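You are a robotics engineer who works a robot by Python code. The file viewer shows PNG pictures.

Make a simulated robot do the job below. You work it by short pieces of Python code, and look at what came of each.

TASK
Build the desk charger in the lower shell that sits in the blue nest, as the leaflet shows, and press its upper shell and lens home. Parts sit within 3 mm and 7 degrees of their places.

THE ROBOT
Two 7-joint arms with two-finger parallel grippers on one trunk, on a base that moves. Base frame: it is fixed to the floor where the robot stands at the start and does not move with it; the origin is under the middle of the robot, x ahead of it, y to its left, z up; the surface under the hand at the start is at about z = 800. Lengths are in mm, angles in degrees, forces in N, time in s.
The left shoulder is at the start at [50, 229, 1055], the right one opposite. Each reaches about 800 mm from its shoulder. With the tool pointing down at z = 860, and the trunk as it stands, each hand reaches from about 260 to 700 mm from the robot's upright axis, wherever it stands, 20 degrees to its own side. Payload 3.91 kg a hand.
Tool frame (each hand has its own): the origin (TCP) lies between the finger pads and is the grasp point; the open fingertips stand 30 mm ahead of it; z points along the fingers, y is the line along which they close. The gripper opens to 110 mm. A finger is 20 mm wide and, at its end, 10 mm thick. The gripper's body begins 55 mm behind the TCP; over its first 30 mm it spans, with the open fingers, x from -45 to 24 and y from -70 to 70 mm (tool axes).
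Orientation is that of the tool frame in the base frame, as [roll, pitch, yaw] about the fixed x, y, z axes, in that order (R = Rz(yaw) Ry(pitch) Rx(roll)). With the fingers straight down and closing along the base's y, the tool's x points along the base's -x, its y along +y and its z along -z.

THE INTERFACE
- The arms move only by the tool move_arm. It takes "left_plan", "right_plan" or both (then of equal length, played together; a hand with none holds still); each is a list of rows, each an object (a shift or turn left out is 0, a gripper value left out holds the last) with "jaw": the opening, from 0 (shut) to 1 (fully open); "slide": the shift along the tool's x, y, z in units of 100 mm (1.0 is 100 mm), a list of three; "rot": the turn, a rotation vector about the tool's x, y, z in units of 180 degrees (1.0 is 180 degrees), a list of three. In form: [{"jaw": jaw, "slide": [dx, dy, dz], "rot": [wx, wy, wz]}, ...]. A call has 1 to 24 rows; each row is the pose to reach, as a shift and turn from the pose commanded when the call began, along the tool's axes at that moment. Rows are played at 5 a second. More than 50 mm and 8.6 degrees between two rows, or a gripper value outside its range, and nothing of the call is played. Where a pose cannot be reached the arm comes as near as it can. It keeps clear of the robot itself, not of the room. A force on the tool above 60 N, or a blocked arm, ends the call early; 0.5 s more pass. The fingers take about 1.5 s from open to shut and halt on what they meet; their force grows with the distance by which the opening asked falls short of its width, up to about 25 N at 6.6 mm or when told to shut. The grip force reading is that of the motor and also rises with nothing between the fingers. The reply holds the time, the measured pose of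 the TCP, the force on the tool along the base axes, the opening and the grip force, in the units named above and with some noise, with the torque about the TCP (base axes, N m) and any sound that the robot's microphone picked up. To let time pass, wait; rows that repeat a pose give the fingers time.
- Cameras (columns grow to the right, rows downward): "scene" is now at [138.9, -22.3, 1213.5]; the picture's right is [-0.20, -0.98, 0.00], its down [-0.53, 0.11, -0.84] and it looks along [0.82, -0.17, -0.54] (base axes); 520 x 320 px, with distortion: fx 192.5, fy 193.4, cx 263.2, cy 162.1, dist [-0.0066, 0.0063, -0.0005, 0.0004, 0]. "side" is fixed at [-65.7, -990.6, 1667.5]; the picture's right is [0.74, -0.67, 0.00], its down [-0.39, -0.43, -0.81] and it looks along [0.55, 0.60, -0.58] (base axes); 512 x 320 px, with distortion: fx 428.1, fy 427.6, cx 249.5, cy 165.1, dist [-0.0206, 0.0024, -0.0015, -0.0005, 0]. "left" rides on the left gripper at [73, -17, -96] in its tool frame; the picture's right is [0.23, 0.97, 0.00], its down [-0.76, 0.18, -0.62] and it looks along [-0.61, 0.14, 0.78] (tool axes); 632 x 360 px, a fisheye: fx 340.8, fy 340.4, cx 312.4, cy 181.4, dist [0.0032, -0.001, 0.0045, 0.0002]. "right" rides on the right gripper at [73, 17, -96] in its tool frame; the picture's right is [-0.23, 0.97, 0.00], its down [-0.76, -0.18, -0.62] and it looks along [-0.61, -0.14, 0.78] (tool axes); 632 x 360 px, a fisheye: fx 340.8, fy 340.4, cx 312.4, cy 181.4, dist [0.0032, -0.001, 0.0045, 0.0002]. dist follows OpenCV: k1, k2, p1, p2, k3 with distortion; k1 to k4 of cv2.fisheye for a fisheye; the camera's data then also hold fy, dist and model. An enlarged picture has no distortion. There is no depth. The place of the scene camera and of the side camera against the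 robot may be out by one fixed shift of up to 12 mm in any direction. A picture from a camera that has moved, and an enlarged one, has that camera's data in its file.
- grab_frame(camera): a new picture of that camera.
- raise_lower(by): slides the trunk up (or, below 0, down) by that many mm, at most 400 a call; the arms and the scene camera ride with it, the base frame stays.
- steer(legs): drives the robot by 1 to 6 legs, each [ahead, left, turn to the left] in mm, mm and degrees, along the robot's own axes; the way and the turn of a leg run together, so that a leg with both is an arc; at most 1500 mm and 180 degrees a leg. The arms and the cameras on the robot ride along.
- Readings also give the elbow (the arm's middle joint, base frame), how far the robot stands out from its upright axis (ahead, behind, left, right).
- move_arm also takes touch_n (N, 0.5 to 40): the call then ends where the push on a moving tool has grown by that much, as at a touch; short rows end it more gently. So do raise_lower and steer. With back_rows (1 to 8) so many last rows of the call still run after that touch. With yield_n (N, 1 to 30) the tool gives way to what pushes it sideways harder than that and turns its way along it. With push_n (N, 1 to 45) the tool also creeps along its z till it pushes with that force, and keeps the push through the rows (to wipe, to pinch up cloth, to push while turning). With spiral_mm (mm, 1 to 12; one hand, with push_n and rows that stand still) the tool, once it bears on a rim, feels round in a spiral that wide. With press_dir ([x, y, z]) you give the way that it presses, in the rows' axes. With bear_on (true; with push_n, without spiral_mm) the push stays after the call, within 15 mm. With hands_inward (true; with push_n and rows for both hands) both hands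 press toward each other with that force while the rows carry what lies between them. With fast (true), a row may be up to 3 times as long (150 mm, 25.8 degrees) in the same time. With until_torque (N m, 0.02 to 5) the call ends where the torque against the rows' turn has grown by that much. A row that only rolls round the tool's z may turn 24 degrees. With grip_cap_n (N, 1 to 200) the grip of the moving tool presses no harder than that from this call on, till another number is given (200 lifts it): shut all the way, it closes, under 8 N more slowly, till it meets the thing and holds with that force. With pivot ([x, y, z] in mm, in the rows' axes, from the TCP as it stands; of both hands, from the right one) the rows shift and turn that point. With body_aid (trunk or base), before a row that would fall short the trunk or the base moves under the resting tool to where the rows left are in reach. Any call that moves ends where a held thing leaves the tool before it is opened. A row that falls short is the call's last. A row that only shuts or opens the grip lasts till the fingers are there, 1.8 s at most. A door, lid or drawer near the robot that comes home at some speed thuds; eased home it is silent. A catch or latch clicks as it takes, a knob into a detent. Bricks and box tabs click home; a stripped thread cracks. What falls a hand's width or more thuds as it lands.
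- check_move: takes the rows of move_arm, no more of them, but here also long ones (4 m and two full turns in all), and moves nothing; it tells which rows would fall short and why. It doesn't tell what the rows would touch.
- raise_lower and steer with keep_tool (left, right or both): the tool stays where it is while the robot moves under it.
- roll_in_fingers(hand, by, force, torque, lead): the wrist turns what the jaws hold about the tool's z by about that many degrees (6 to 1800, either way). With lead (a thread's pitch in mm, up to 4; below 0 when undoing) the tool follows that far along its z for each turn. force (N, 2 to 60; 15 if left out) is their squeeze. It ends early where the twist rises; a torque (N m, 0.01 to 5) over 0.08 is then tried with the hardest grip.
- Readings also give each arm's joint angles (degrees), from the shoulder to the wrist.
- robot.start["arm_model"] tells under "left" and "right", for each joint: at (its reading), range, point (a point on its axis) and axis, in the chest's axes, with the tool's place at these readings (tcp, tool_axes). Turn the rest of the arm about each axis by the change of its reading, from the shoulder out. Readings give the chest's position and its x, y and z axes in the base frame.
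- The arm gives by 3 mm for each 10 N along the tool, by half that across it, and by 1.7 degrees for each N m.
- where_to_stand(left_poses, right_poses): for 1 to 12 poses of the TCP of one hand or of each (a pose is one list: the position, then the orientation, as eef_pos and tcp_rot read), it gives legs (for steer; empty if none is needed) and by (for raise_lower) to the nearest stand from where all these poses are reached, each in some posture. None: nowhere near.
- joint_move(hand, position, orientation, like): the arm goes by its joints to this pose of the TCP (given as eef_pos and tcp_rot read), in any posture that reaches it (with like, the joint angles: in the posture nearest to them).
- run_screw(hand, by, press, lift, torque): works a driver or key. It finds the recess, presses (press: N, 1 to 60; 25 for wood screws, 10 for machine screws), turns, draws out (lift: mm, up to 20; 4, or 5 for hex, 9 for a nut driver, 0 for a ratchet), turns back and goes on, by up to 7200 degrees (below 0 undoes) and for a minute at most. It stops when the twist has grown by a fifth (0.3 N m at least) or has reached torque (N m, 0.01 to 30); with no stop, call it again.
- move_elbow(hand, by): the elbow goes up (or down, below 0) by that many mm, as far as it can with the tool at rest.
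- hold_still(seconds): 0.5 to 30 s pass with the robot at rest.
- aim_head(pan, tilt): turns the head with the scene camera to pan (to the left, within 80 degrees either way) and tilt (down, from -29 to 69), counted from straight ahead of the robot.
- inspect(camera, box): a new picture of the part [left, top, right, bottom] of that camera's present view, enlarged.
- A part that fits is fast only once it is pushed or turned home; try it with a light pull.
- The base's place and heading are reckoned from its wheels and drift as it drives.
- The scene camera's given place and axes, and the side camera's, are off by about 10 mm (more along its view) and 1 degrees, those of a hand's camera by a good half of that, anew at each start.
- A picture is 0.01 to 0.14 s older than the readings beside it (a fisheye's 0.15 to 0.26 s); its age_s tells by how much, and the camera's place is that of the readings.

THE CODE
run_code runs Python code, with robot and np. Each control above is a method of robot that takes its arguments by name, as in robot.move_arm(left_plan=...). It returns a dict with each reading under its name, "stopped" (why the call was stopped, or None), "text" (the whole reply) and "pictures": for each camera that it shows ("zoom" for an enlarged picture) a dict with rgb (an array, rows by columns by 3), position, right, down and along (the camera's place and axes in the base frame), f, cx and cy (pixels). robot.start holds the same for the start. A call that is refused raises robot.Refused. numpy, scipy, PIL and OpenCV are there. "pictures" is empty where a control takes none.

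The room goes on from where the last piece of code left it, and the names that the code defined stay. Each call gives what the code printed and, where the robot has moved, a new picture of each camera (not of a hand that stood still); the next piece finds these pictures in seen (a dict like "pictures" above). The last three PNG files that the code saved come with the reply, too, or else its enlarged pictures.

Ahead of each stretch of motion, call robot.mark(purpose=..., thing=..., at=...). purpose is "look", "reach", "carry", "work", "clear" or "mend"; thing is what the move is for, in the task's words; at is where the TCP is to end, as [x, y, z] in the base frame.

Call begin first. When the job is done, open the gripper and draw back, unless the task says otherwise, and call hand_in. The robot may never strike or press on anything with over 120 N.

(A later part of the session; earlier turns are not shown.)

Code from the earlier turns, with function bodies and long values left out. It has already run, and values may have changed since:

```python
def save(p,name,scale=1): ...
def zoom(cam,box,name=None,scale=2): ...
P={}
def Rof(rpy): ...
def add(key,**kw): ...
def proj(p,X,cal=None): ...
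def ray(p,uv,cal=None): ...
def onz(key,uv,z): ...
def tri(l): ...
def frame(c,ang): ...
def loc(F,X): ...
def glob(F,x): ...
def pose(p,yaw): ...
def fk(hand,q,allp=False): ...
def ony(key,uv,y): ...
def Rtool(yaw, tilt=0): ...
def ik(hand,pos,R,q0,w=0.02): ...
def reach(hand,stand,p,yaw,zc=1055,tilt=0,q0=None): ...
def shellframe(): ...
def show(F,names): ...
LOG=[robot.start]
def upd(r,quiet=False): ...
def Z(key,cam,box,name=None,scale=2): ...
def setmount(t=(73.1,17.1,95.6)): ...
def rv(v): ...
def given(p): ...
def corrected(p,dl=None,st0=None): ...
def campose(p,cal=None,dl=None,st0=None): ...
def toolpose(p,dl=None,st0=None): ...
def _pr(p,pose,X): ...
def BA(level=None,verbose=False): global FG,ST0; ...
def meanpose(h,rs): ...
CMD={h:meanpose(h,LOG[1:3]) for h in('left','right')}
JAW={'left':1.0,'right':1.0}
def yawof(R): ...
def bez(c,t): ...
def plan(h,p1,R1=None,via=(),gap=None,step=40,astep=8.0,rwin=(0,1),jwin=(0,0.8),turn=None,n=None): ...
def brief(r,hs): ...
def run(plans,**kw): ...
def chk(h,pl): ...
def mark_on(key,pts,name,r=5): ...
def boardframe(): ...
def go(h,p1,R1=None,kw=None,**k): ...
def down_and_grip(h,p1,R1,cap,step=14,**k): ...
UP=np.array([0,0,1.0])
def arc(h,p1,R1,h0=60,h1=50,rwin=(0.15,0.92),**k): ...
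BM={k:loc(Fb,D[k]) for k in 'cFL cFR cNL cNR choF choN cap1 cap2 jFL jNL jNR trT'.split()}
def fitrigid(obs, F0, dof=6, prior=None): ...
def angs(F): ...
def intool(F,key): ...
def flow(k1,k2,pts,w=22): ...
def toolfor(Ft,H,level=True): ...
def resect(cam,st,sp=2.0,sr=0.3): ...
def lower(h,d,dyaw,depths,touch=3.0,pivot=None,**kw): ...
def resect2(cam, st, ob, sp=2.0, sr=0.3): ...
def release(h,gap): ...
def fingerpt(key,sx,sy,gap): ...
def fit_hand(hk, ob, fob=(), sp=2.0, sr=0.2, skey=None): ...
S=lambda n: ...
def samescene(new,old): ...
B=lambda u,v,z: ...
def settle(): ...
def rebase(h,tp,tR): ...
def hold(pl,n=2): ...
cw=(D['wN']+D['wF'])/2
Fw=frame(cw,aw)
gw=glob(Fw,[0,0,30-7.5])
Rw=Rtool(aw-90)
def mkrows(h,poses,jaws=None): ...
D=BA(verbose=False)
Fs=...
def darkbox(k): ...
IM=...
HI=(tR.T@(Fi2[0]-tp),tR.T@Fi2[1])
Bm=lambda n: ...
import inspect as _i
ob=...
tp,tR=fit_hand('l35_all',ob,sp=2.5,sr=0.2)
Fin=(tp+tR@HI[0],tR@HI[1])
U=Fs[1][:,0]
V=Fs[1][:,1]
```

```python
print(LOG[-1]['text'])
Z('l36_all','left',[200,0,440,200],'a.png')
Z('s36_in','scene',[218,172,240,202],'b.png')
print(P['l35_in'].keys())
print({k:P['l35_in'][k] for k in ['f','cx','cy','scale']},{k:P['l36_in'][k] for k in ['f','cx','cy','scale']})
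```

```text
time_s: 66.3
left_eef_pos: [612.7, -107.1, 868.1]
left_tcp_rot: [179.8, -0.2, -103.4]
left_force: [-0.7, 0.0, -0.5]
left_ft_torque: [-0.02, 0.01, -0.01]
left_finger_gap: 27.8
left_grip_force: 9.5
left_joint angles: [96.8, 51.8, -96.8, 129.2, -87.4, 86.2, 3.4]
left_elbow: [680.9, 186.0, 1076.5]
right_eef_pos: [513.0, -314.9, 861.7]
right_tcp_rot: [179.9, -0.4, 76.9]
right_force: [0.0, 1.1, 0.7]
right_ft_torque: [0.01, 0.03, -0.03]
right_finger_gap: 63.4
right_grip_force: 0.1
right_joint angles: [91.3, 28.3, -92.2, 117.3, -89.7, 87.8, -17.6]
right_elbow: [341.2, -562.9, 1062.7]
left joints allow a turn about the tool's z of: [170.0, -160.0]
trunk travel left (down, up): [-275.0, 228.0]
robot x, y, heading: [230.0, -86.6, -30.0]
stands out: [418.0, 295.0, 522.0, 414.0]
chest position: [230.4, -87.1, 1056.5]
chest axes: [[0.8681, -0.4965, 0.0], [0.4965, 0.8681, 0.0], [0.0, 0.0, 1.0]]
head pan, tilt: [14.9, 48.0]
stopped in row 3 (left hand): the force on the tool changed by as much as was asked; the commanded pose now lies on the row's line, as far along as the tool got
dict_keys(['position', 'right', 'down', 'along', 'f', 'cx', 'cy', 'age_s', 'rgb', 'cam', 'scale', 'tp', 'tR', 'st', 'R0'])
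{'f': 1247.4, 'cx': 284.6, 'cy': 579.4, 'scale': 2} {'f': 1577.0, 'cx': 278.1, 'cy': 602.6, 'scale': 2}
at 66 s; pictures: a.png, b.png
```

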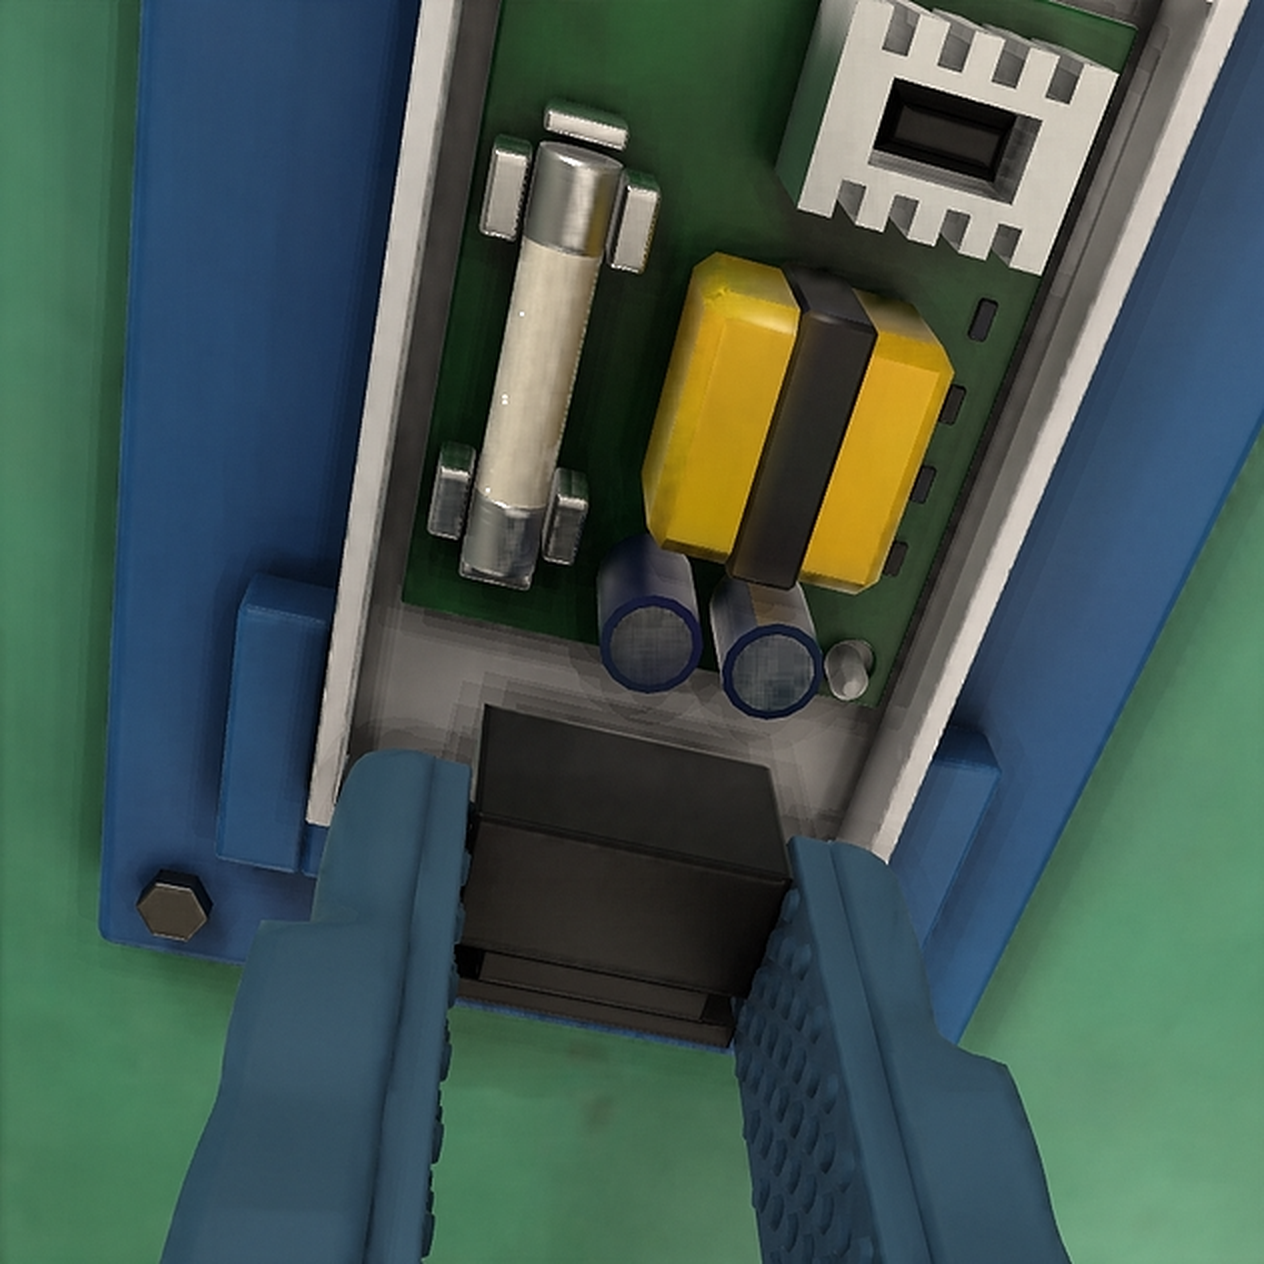

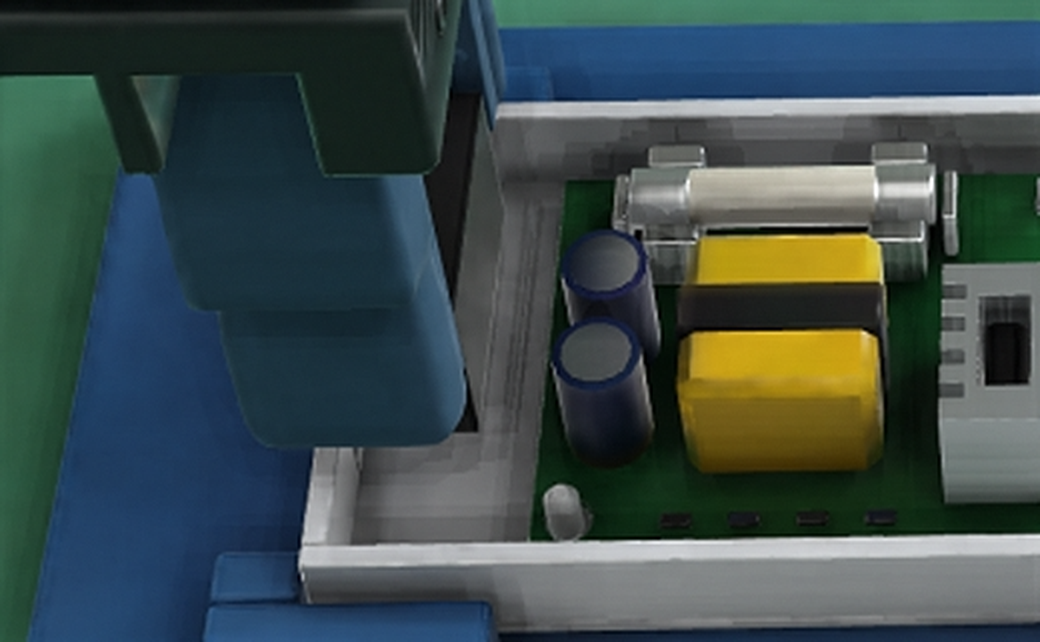

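```python
import cv2
def shift(k1,k2,box):
    a=cv2.cvtColor(P[k1]['rgb'],cv2.COLOR_RGB2GRAY).astype(np.float32); b=cv2.cvtColor(P[k2]['rgb'],cv2.COLOR_RGB2GRAY).astype(np.float32)
    x0,y0,x1,y1=[int(v/2) for v in box]
    m=np.zeros(a.shape,np.uint8); m[y0:y1,x0:x1]=255
    W=np.eye(2,3,dtype=np.float32)
    t=a[y0:y1,x0:x1]; W[0,2]=x0; W[1,2]=y0
    cc,W=cv2.findTransformECC(t,b,W,cv2.MOTION_TRANSLATION,(3,200,1e-7),None,3)
    return 2*(W[0,2]-x0),2*(W[1,2]-y0),cc
for n,b in dict(boltF=[905,130,975,200],boltN=[945,580,1020,636],sNR=[800,440,850,500],sNL=[100,470,150,500],ribs=[640,196,720,262],hs=[530,296,630,400],tr=[355,280,505,445],fing=[60,340,215,430]).items():
    print(n,np.round(shift('s35b_nest','s36_nest',b),2))
ob=[('l36_all',D['bFL'],(174,909)),('l36_all',S('sFL'),(306,824)),('l36_all',Bm('cap1'),(650,644)),('l36_all',Bm('cap2'),(772,671)),('l36_all',Bm('cNL'),(403,603)),('l36_all',Bm('jNL'),(451,498)),('l36_all',Bm('jFL'),(505,192))]
tp,tR=fit_hand('l36_all',ob,sp=2.5,sr=0.2)
Fin=(tp+tR@HI[0],tR@HI[1])
print(tp,angs((tp,tR)))
print('groove',loc(Fs,glob(Fin,[5.5,0,-20.5])), 'top',loc(Fs,Fin[0]))
```

```text
boltF [-0.06 -0.02  1.  ]
boltN [ 0.03 -0.07  0.99]
sNR [0.2 0.1 1. ]
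sNL [ 0.35 -0.17  1.  ]
ribs [ 0.32 -0.06  0.99]
hs [0.33 0.04 1.  ]
tr [ 0.31 -0.04  1.  ]
fing [-0.47  5.17  0.98]
hand ('left', 36) [ 0.17 -0.2  -0.58 -0.09 -0.12 -0.1 ] res [-1.6  1.3  1.2 -1.3  1.1  0.1 -0.2  0.3  0.2 -3.5 -0.1  2.5 -0.7  0.3]
[ 612.77 -107.22  868.8 ] [ 179.86   -0.06 -103.46]
groove [-53.39   0.23   0.24] top [-47.98   0.18  20.76]
at 66 s; pictures: none, as the robot has not moved
```

```python
from PIL import Image
def crop(key,box,fn,s=4):
    im=Image.fromarray(P[key]['rgb']); sc=P[key]['scale']
    c=im.crop([int(v/sc) for v in box]); c=c.resize((c.width*s*sc,c.height*s*sc),Image.BICUBIC); c.save(fn)
crop('s36_in',(280,330,560,620),'a.png',4)
samescene('s36_in','s34_nest'); samescene('s36_nest','s34_nest')
# groove edges on the inlet's top plane
def onplane(key,uv,F,z=0):
    o,d=ray(P[key],*uv) if len(_i.signature(ray).parameters)==3 else ray(P[key],uv)
    o2=loc(F,o); d2=F[1].T@d
    return o2+d2*(z-o2[2])/d2[2]
for n,uv in dict(iFL=(330,685),iFR=(975,820),g1L=(292,950),g1R=(881,1061),g2L=(288,1017),g2R=(850,1118),eL=(286,1062),eR=(845,1162),n1L=(346,967),n1R=(804,1054),n2L=(335,1020),n2R=(790,1107)).items():
    print(n,onplane('l36_in',uv,Fin))
for n,uv in dict(bL=(350,463),bR=(929,590)).items(): print(n,onplane('l36_in',uv,Fin,-20.3),onplane('l36_in',uv,Fin,-20.5),onplane('l36_in',uv,Fin,-21))
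print('bR',onplane('s36_in',(478,432),Fs,0.3))
crop('l36_in',(260,900,460,1100),'b.png',5)
crop('l36_in',(740,1000,940,1200),'c.png',5)
```

```text
Traceback (most recent call last):
  File "code89", line 13, in <module>
    print(n,onplane('l36_in',uv,Fin))
            ~~~~~~~^^^^^^^^^^^^^^^^^
  File "code89", line 9, in onplane
    o,d=ray(P[key],*uv) if len(_i.signature(ray).parameters)==3 else ray(P[key],uv)
        ~~~^^^^^^^^^^^^
  File "code8", line 33, in ray
    pos,R=campose(p,cal); s=p['scale']
          ~~~~~~~^^^^^^^
  File "code26", line 30, in campose
    c=(CAL if cal is None else cal)[p['cam']]
      ~~~~~~~~~~~~~~~~~~~~~~~~~~~~~^^^^^^^^^^
TypeError: 'int' object is not subscriptable
at 66 s; pictures: a.png
```

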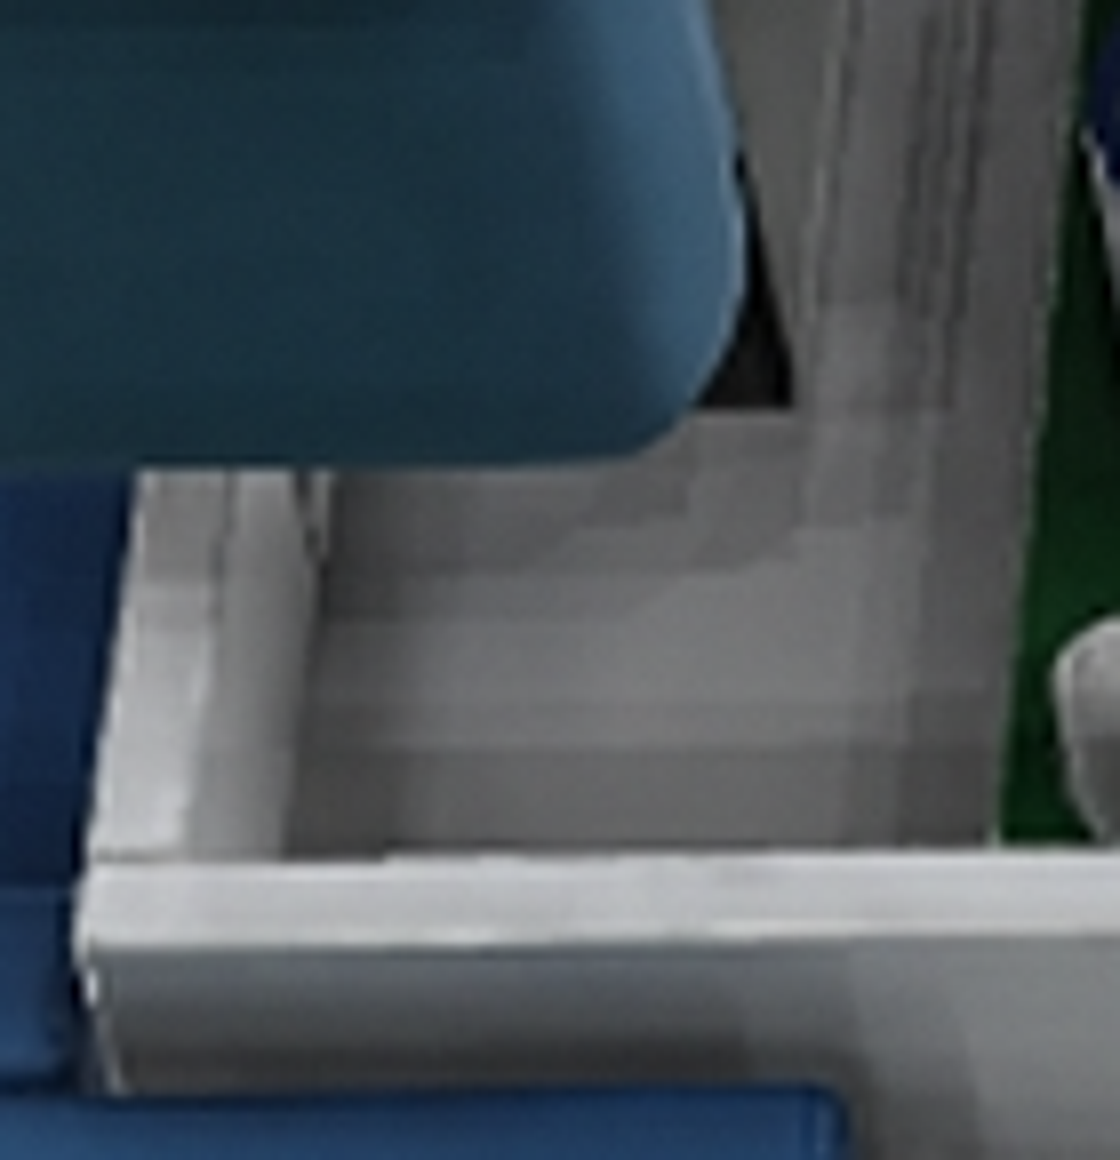

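```python
def onplane(key,uv,F,z=0):
    o,d=ray(P[key],uv)
    o2=loc(F,o); d2=F[1].T@d
    return o2+d2*(z-o2[2])/d2[2]
for n,uv in dict(iFL=(330,685),iFR=(975,820),g1L=(292,950),g1R=(881,1061),g2L=(288,1017),g2R=(850,1118),eL=(286,1062),eR=(845,1162),n1L=(346,967),n1R=(804,1054),n2L=(335,1020),n2R=(790,1107)).items():
    print(n,onplane('l36_in',uv,Fin))
for n,uv in dict(bL=(350,463),bR=(929,590)).items(): print(n,onplane('l36_in',uv,Fin,-20.3),onplane('l36_in',uv,Fin,-20.5),onplane('l36_in',uv,Fin,-21))
c=lambda x,y:(280+x/4,330+y/4)
print('bR',onplane('s36_in',c(795,408),Fs,0.3))
for n,uv in dict(outer_top=(137,475),inner_top=(230,475),outer_bot=(88,850),inner_bot=(186,850),nearin=(600,853),nearout=(600,942),sNL=(76,950)).items(): print(n,onplane('s36_in',c(*uv),Fs,0))
crop('l36_in',(260,900,460,1100),'b.png',5)
crop('l36_in',(740,1000,940,1200),'c.png',5)
```

```text
iFL [ -9.42 -13.93   0.  ]
iFR [-9.43 13.98  0.  ]
g1L [  3.91 -12.96   0.  ]
g1R [ 3.69 13.97  0.  ]
g2L [  7.5  -12.45   0.  ]
g2R [ 7.12 13.57 -0.  ]
eL [  9.98 -12.07   0.  ]
eR [ 9.63 14.11  0.  ]
n1L [  4.25 -10.48   0.  ]
n1R [ 4.12 10.48  0.  ]
n2L [  7.18 -10.39   0.  ]
n2R [ 7.15 10.72 -0.  ]
bL [ -9.39 -13.92 -20.3 ] [ -9.29 -13.9  -20.5 ] [ -9.04 -13.87 -21.  ]
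bR [ -9.45  14.1  -20.3 ] [ -9.35  14.15 -20.5 ] [ -9.1   14.29 -21.  ]
bR [-38.38 -14.     0.3 ]
outer_top [-54.92 -15.51   0.  ]
inner_top [-52.56 -15.55   0.  ]
outer_bot [-54.75 -26.54   0.  ]
inner_bot [-52.32 -26.59   0.  ]
nearin [-42.   -26.87   0.  ]
nearout [-41.72 -29.44   0.  ]
sNL [-54.69 -29.42   0.  ]
at 66 s; pictures: b.png, c.png
```

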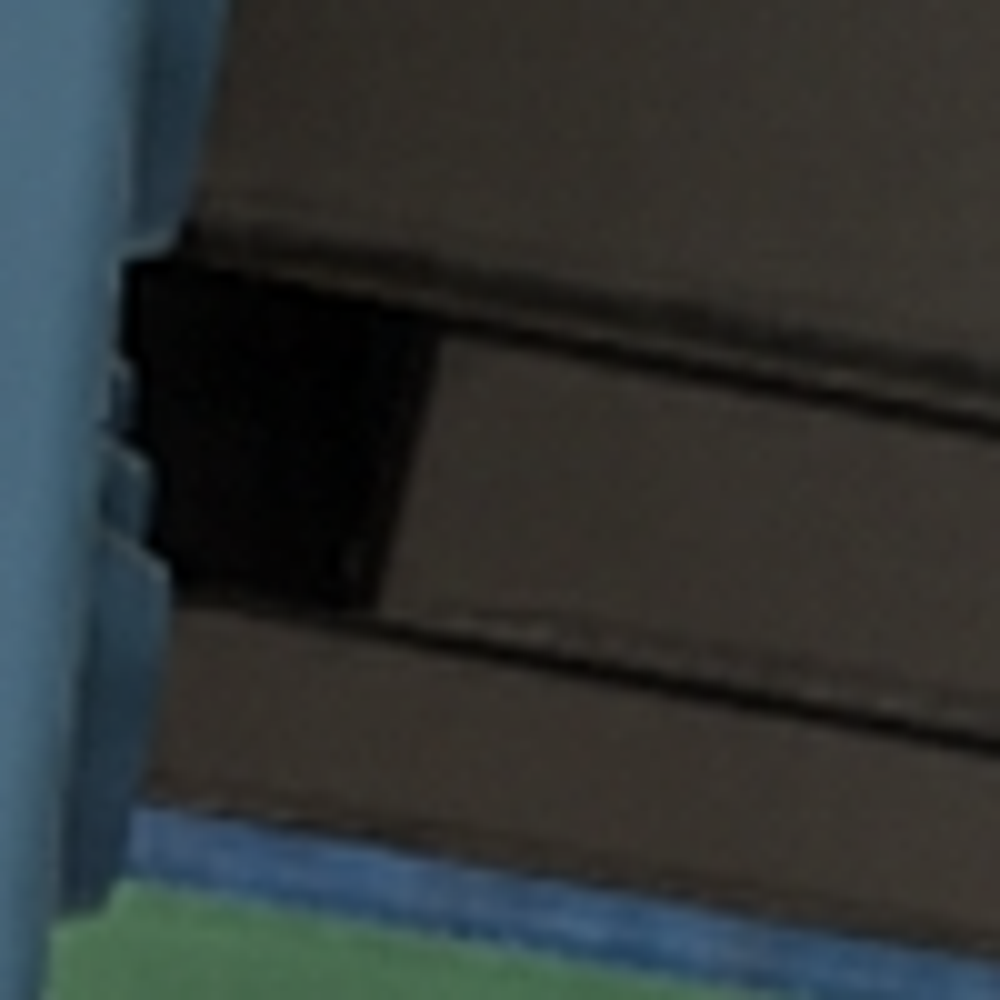

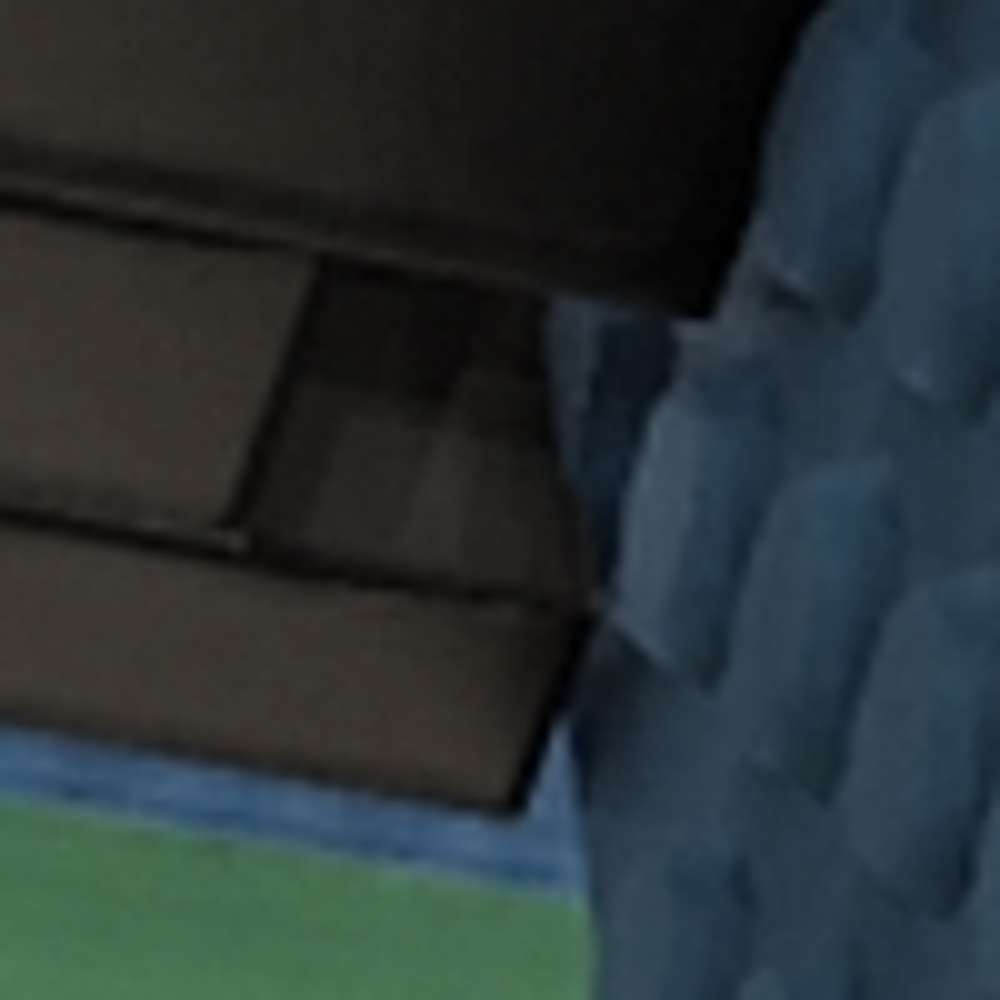

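```python
d=-0.5*U-0.2*V
r=lower('left',d[:2],0.15,[-0.2,-0.2,1,2.5,4.5,7,9,10.5,11.5,11.5,11.5],touch=3.5)
Z('l37_in','left',[255,70,385,175],'a.png')
Z('s37_nest','scene',[215,163,280,208],'b.png')
```

```text
left t 68.7 pos [613.0, -107.0, 857.1] yaw 77.10 err [ 0.38 -0.43  0.5 ] [0.04 0.19 0.02] F [-0.8, 0.0, 1.3] T [0.01, -0.04, -0.01] gap 27.8 grip 8.6 elbow [681.5, 183.6, 1074.3] q [95.4, 51.8, -97.6, 129.2, -89.3, 85.2, 4.0] chest z 1056.5
stopped: None ["left joints allow a turn about the tool's z of: [170.0, -160.0]"]
at 69 s; pictures: scene, left, side, a.png, b.png
```

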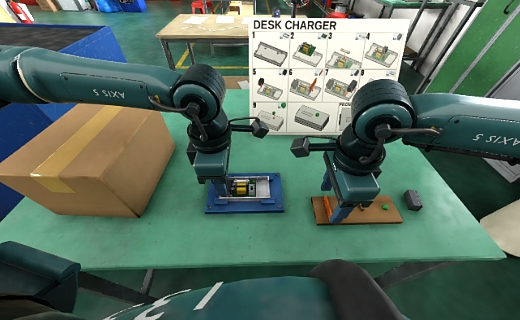

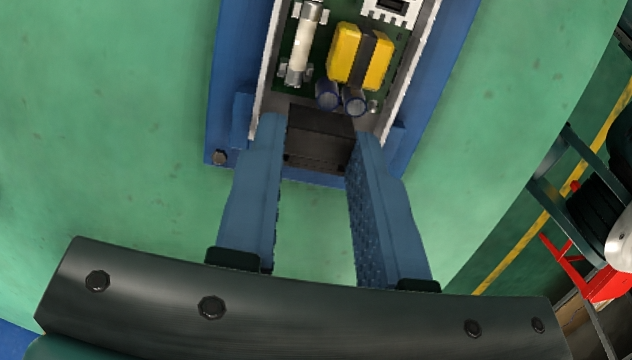

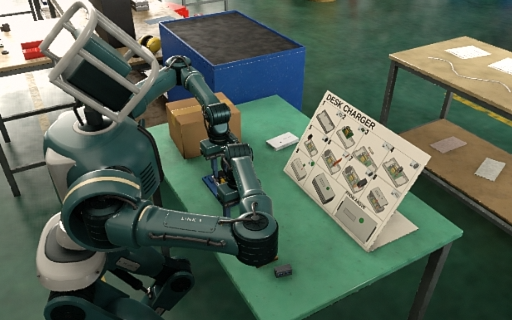

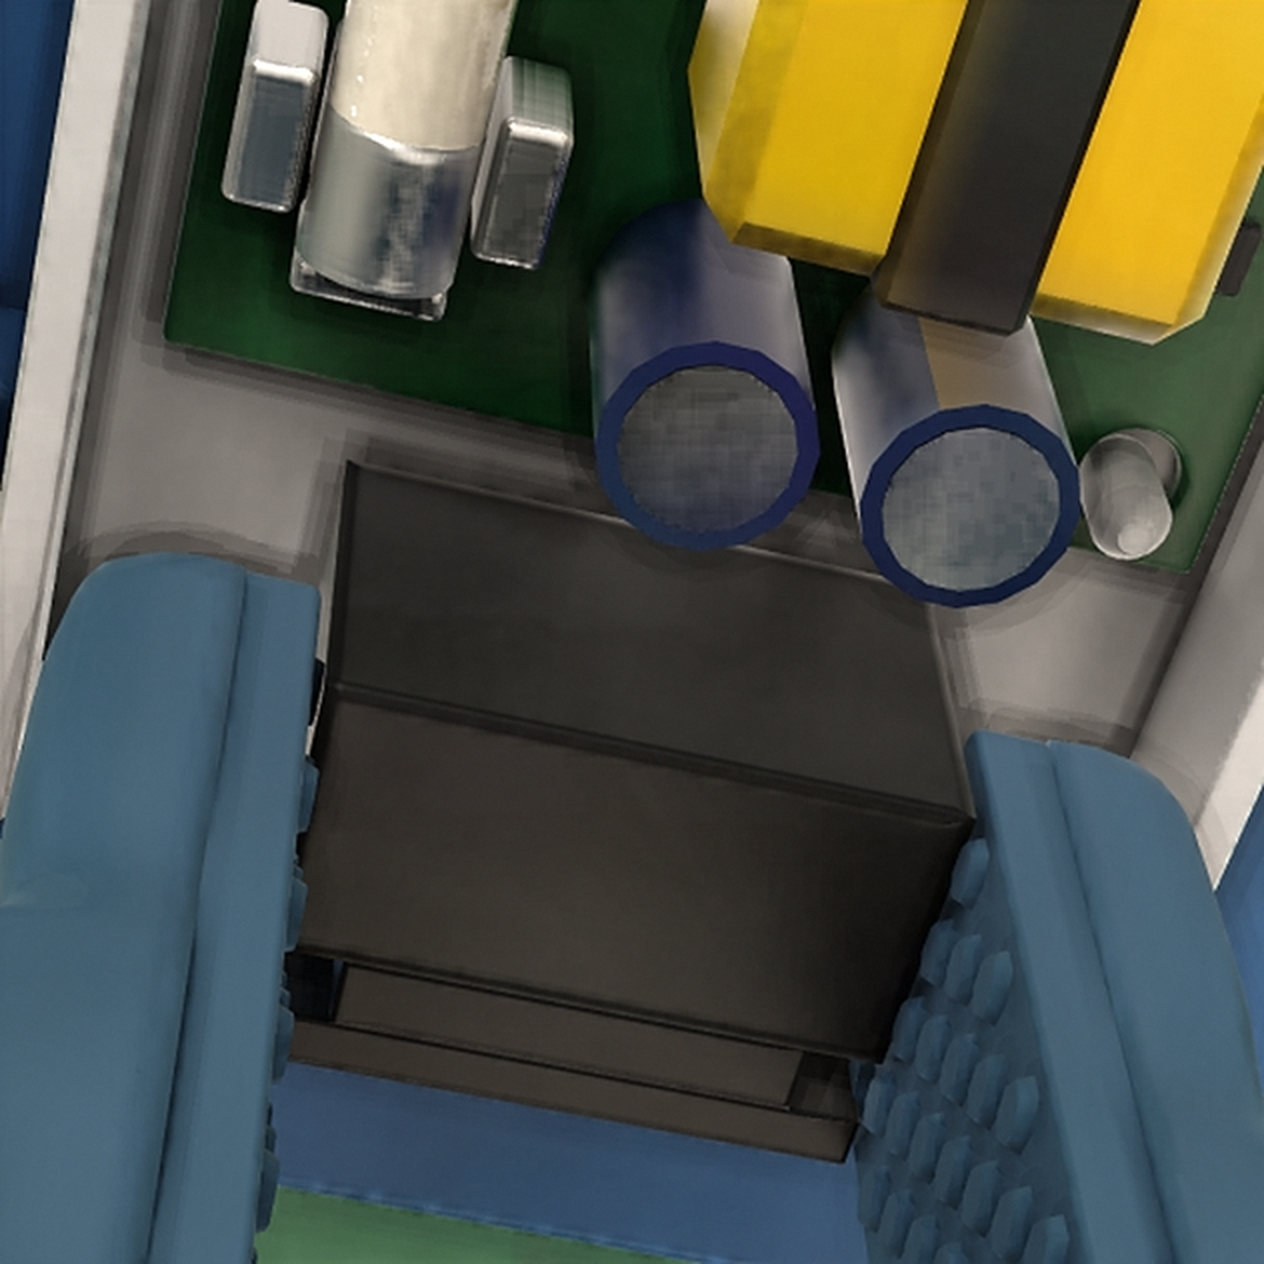

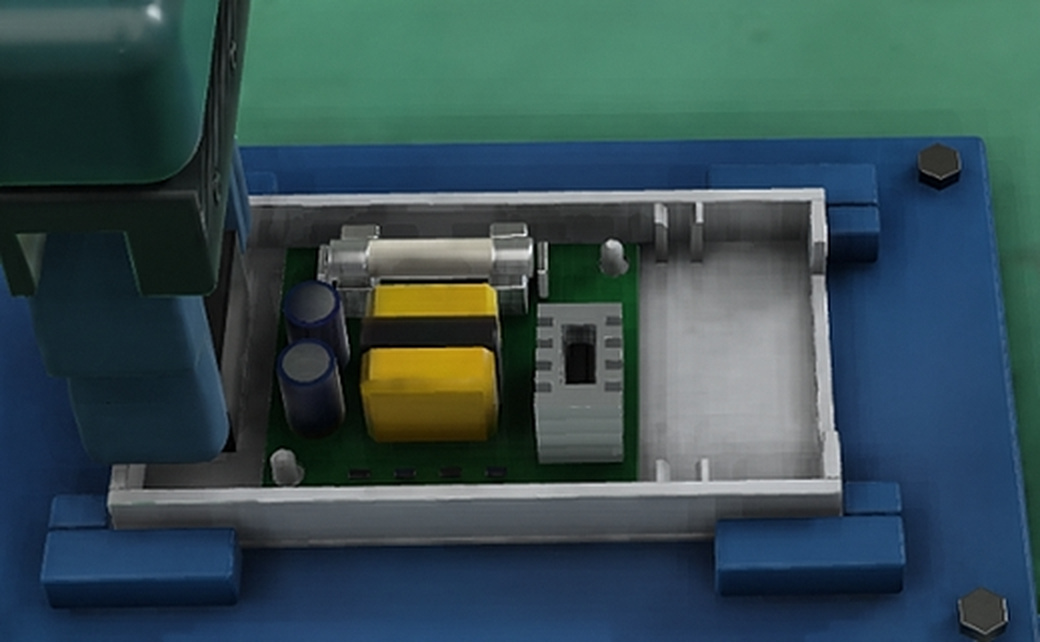

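```python
robot.mark(purpose='work',thing='inlet',at=(CMD['left'][0]-1.5*UP).tolist())
r=lower('left',(0,0),0,[0.8,1.6,1.6,1.6],touch=7)
Z('l38_in','left',[255,70,385,175],'a.png')
Z('s38_nest','scene',[215,163,280,208],'b.png')
for n,b in dict(sNR=[800,440,850,500],fing=[80,390,225,470]).items():
    print(n,np.round(shift('s37_nest','s38_nest',b),2))
print(np.round(shift('l37_in','l38_in',[600,330,1100,540]),2),np.round(shift('l37_in','l38_in',[330,900,860,1170]),2))
```

```text
left t 69.7 pos [613.0, -107.0, 857.1] yaw 77.10 err [ 0.38 -0.43  2.1 ] [0.04 0.19 0.02] F [-0.9, 1.7, 4.7] T [0.04, 0.02, 0.02] gap 27.8 grip 9.5 elbow [681.5, 183.6, 1074.3] q [95.3, 51.8, -97.6, 129.2, -89.4, 85.2, 4.0] chest z 1056.5
stopped: None ["left joints allow a turn about the tool's z of: [170.0, -160.0]"]
sNR [-0.21 -0.76  0.99]
fing [-0.11 -0.18  0.99]
[-0.18  0.29  0.99] [0.1  0.1  0.99]
at 70 s; pictures: scene, side, a.png, b.png
```

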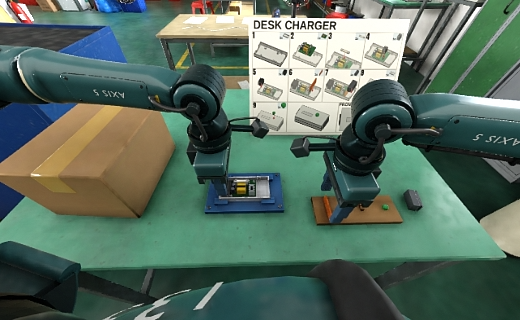

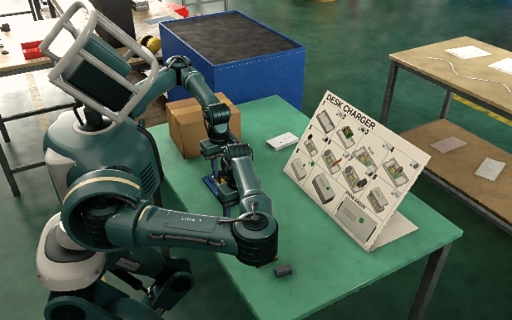

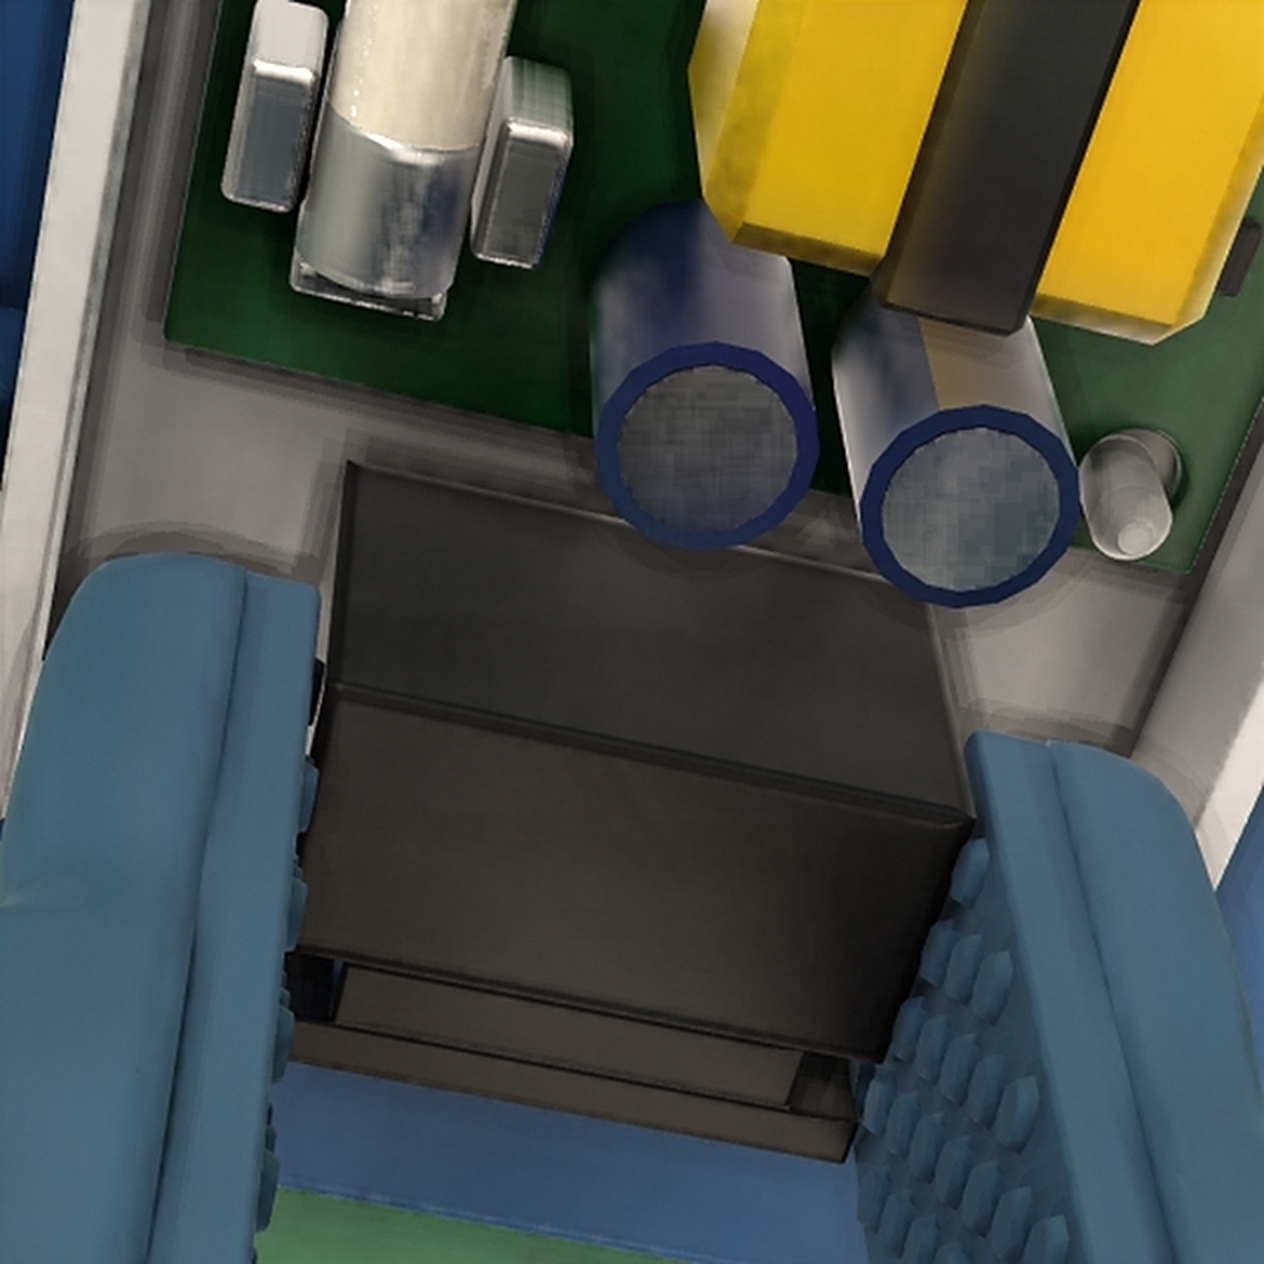

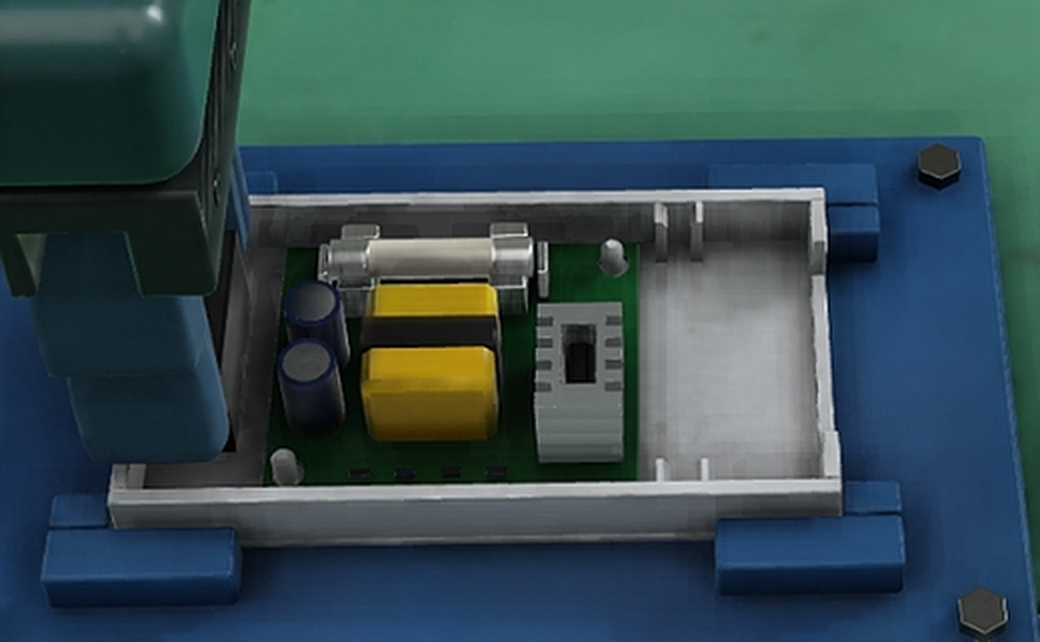

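```python
Z('r38_all','right',[200,0,440,200],'a.png')
Z('s38_tray','scene',[300,185,410,232],'b.png')
Z('r38_big','right',[130,0,500,260],'c.png')
print(gw,cw,yawof(Rw),angs(Fw),CMD['right'][0],JAW)
for n in ['wN','wF','tFL','tFR','tNL','tNR','lens']: print(n,D[n],proj(P['r38_all'],D[n]),proj(P['r38_big'],D[n]))
```

```text
[ 512.1  -315.35  845.76] [ 512.1  -315.35  823.26] -103.1355874301281 [  0.     0.   -13.14] [ 512.1  -315.35  861.76] {'left': 0.0, 'right': np.float64(0.5727272727272728)}
wN [ 487.   -309.42  823.29] [339.72 870.68] [471.16 701.03]
wF [ 537.47 -321.25  823.25] [855.22 768.44] [782.6  639.26]
tFL [ 549.63 -295.62  808.89] [864.61 414.87] [788.27 425.66]
tFR [ 508.76 -470.38  808.91] [ 997.67 1556.49] [ 868.66 1115.35]
tNL [ 487.52 -281.1   808.97] [211.73 566.94] [393.84 517.53]
tNR [ 446.78 -455.86  808.93] [ 611.17 1602.85] [ 635.16 1143.36]
lens [ 483.5  -438.82  814.7 ] [ 780.91 1518.85] [ 737.71 1092.61]
at 70 s; pictures: a.png, b.png, c.png
```

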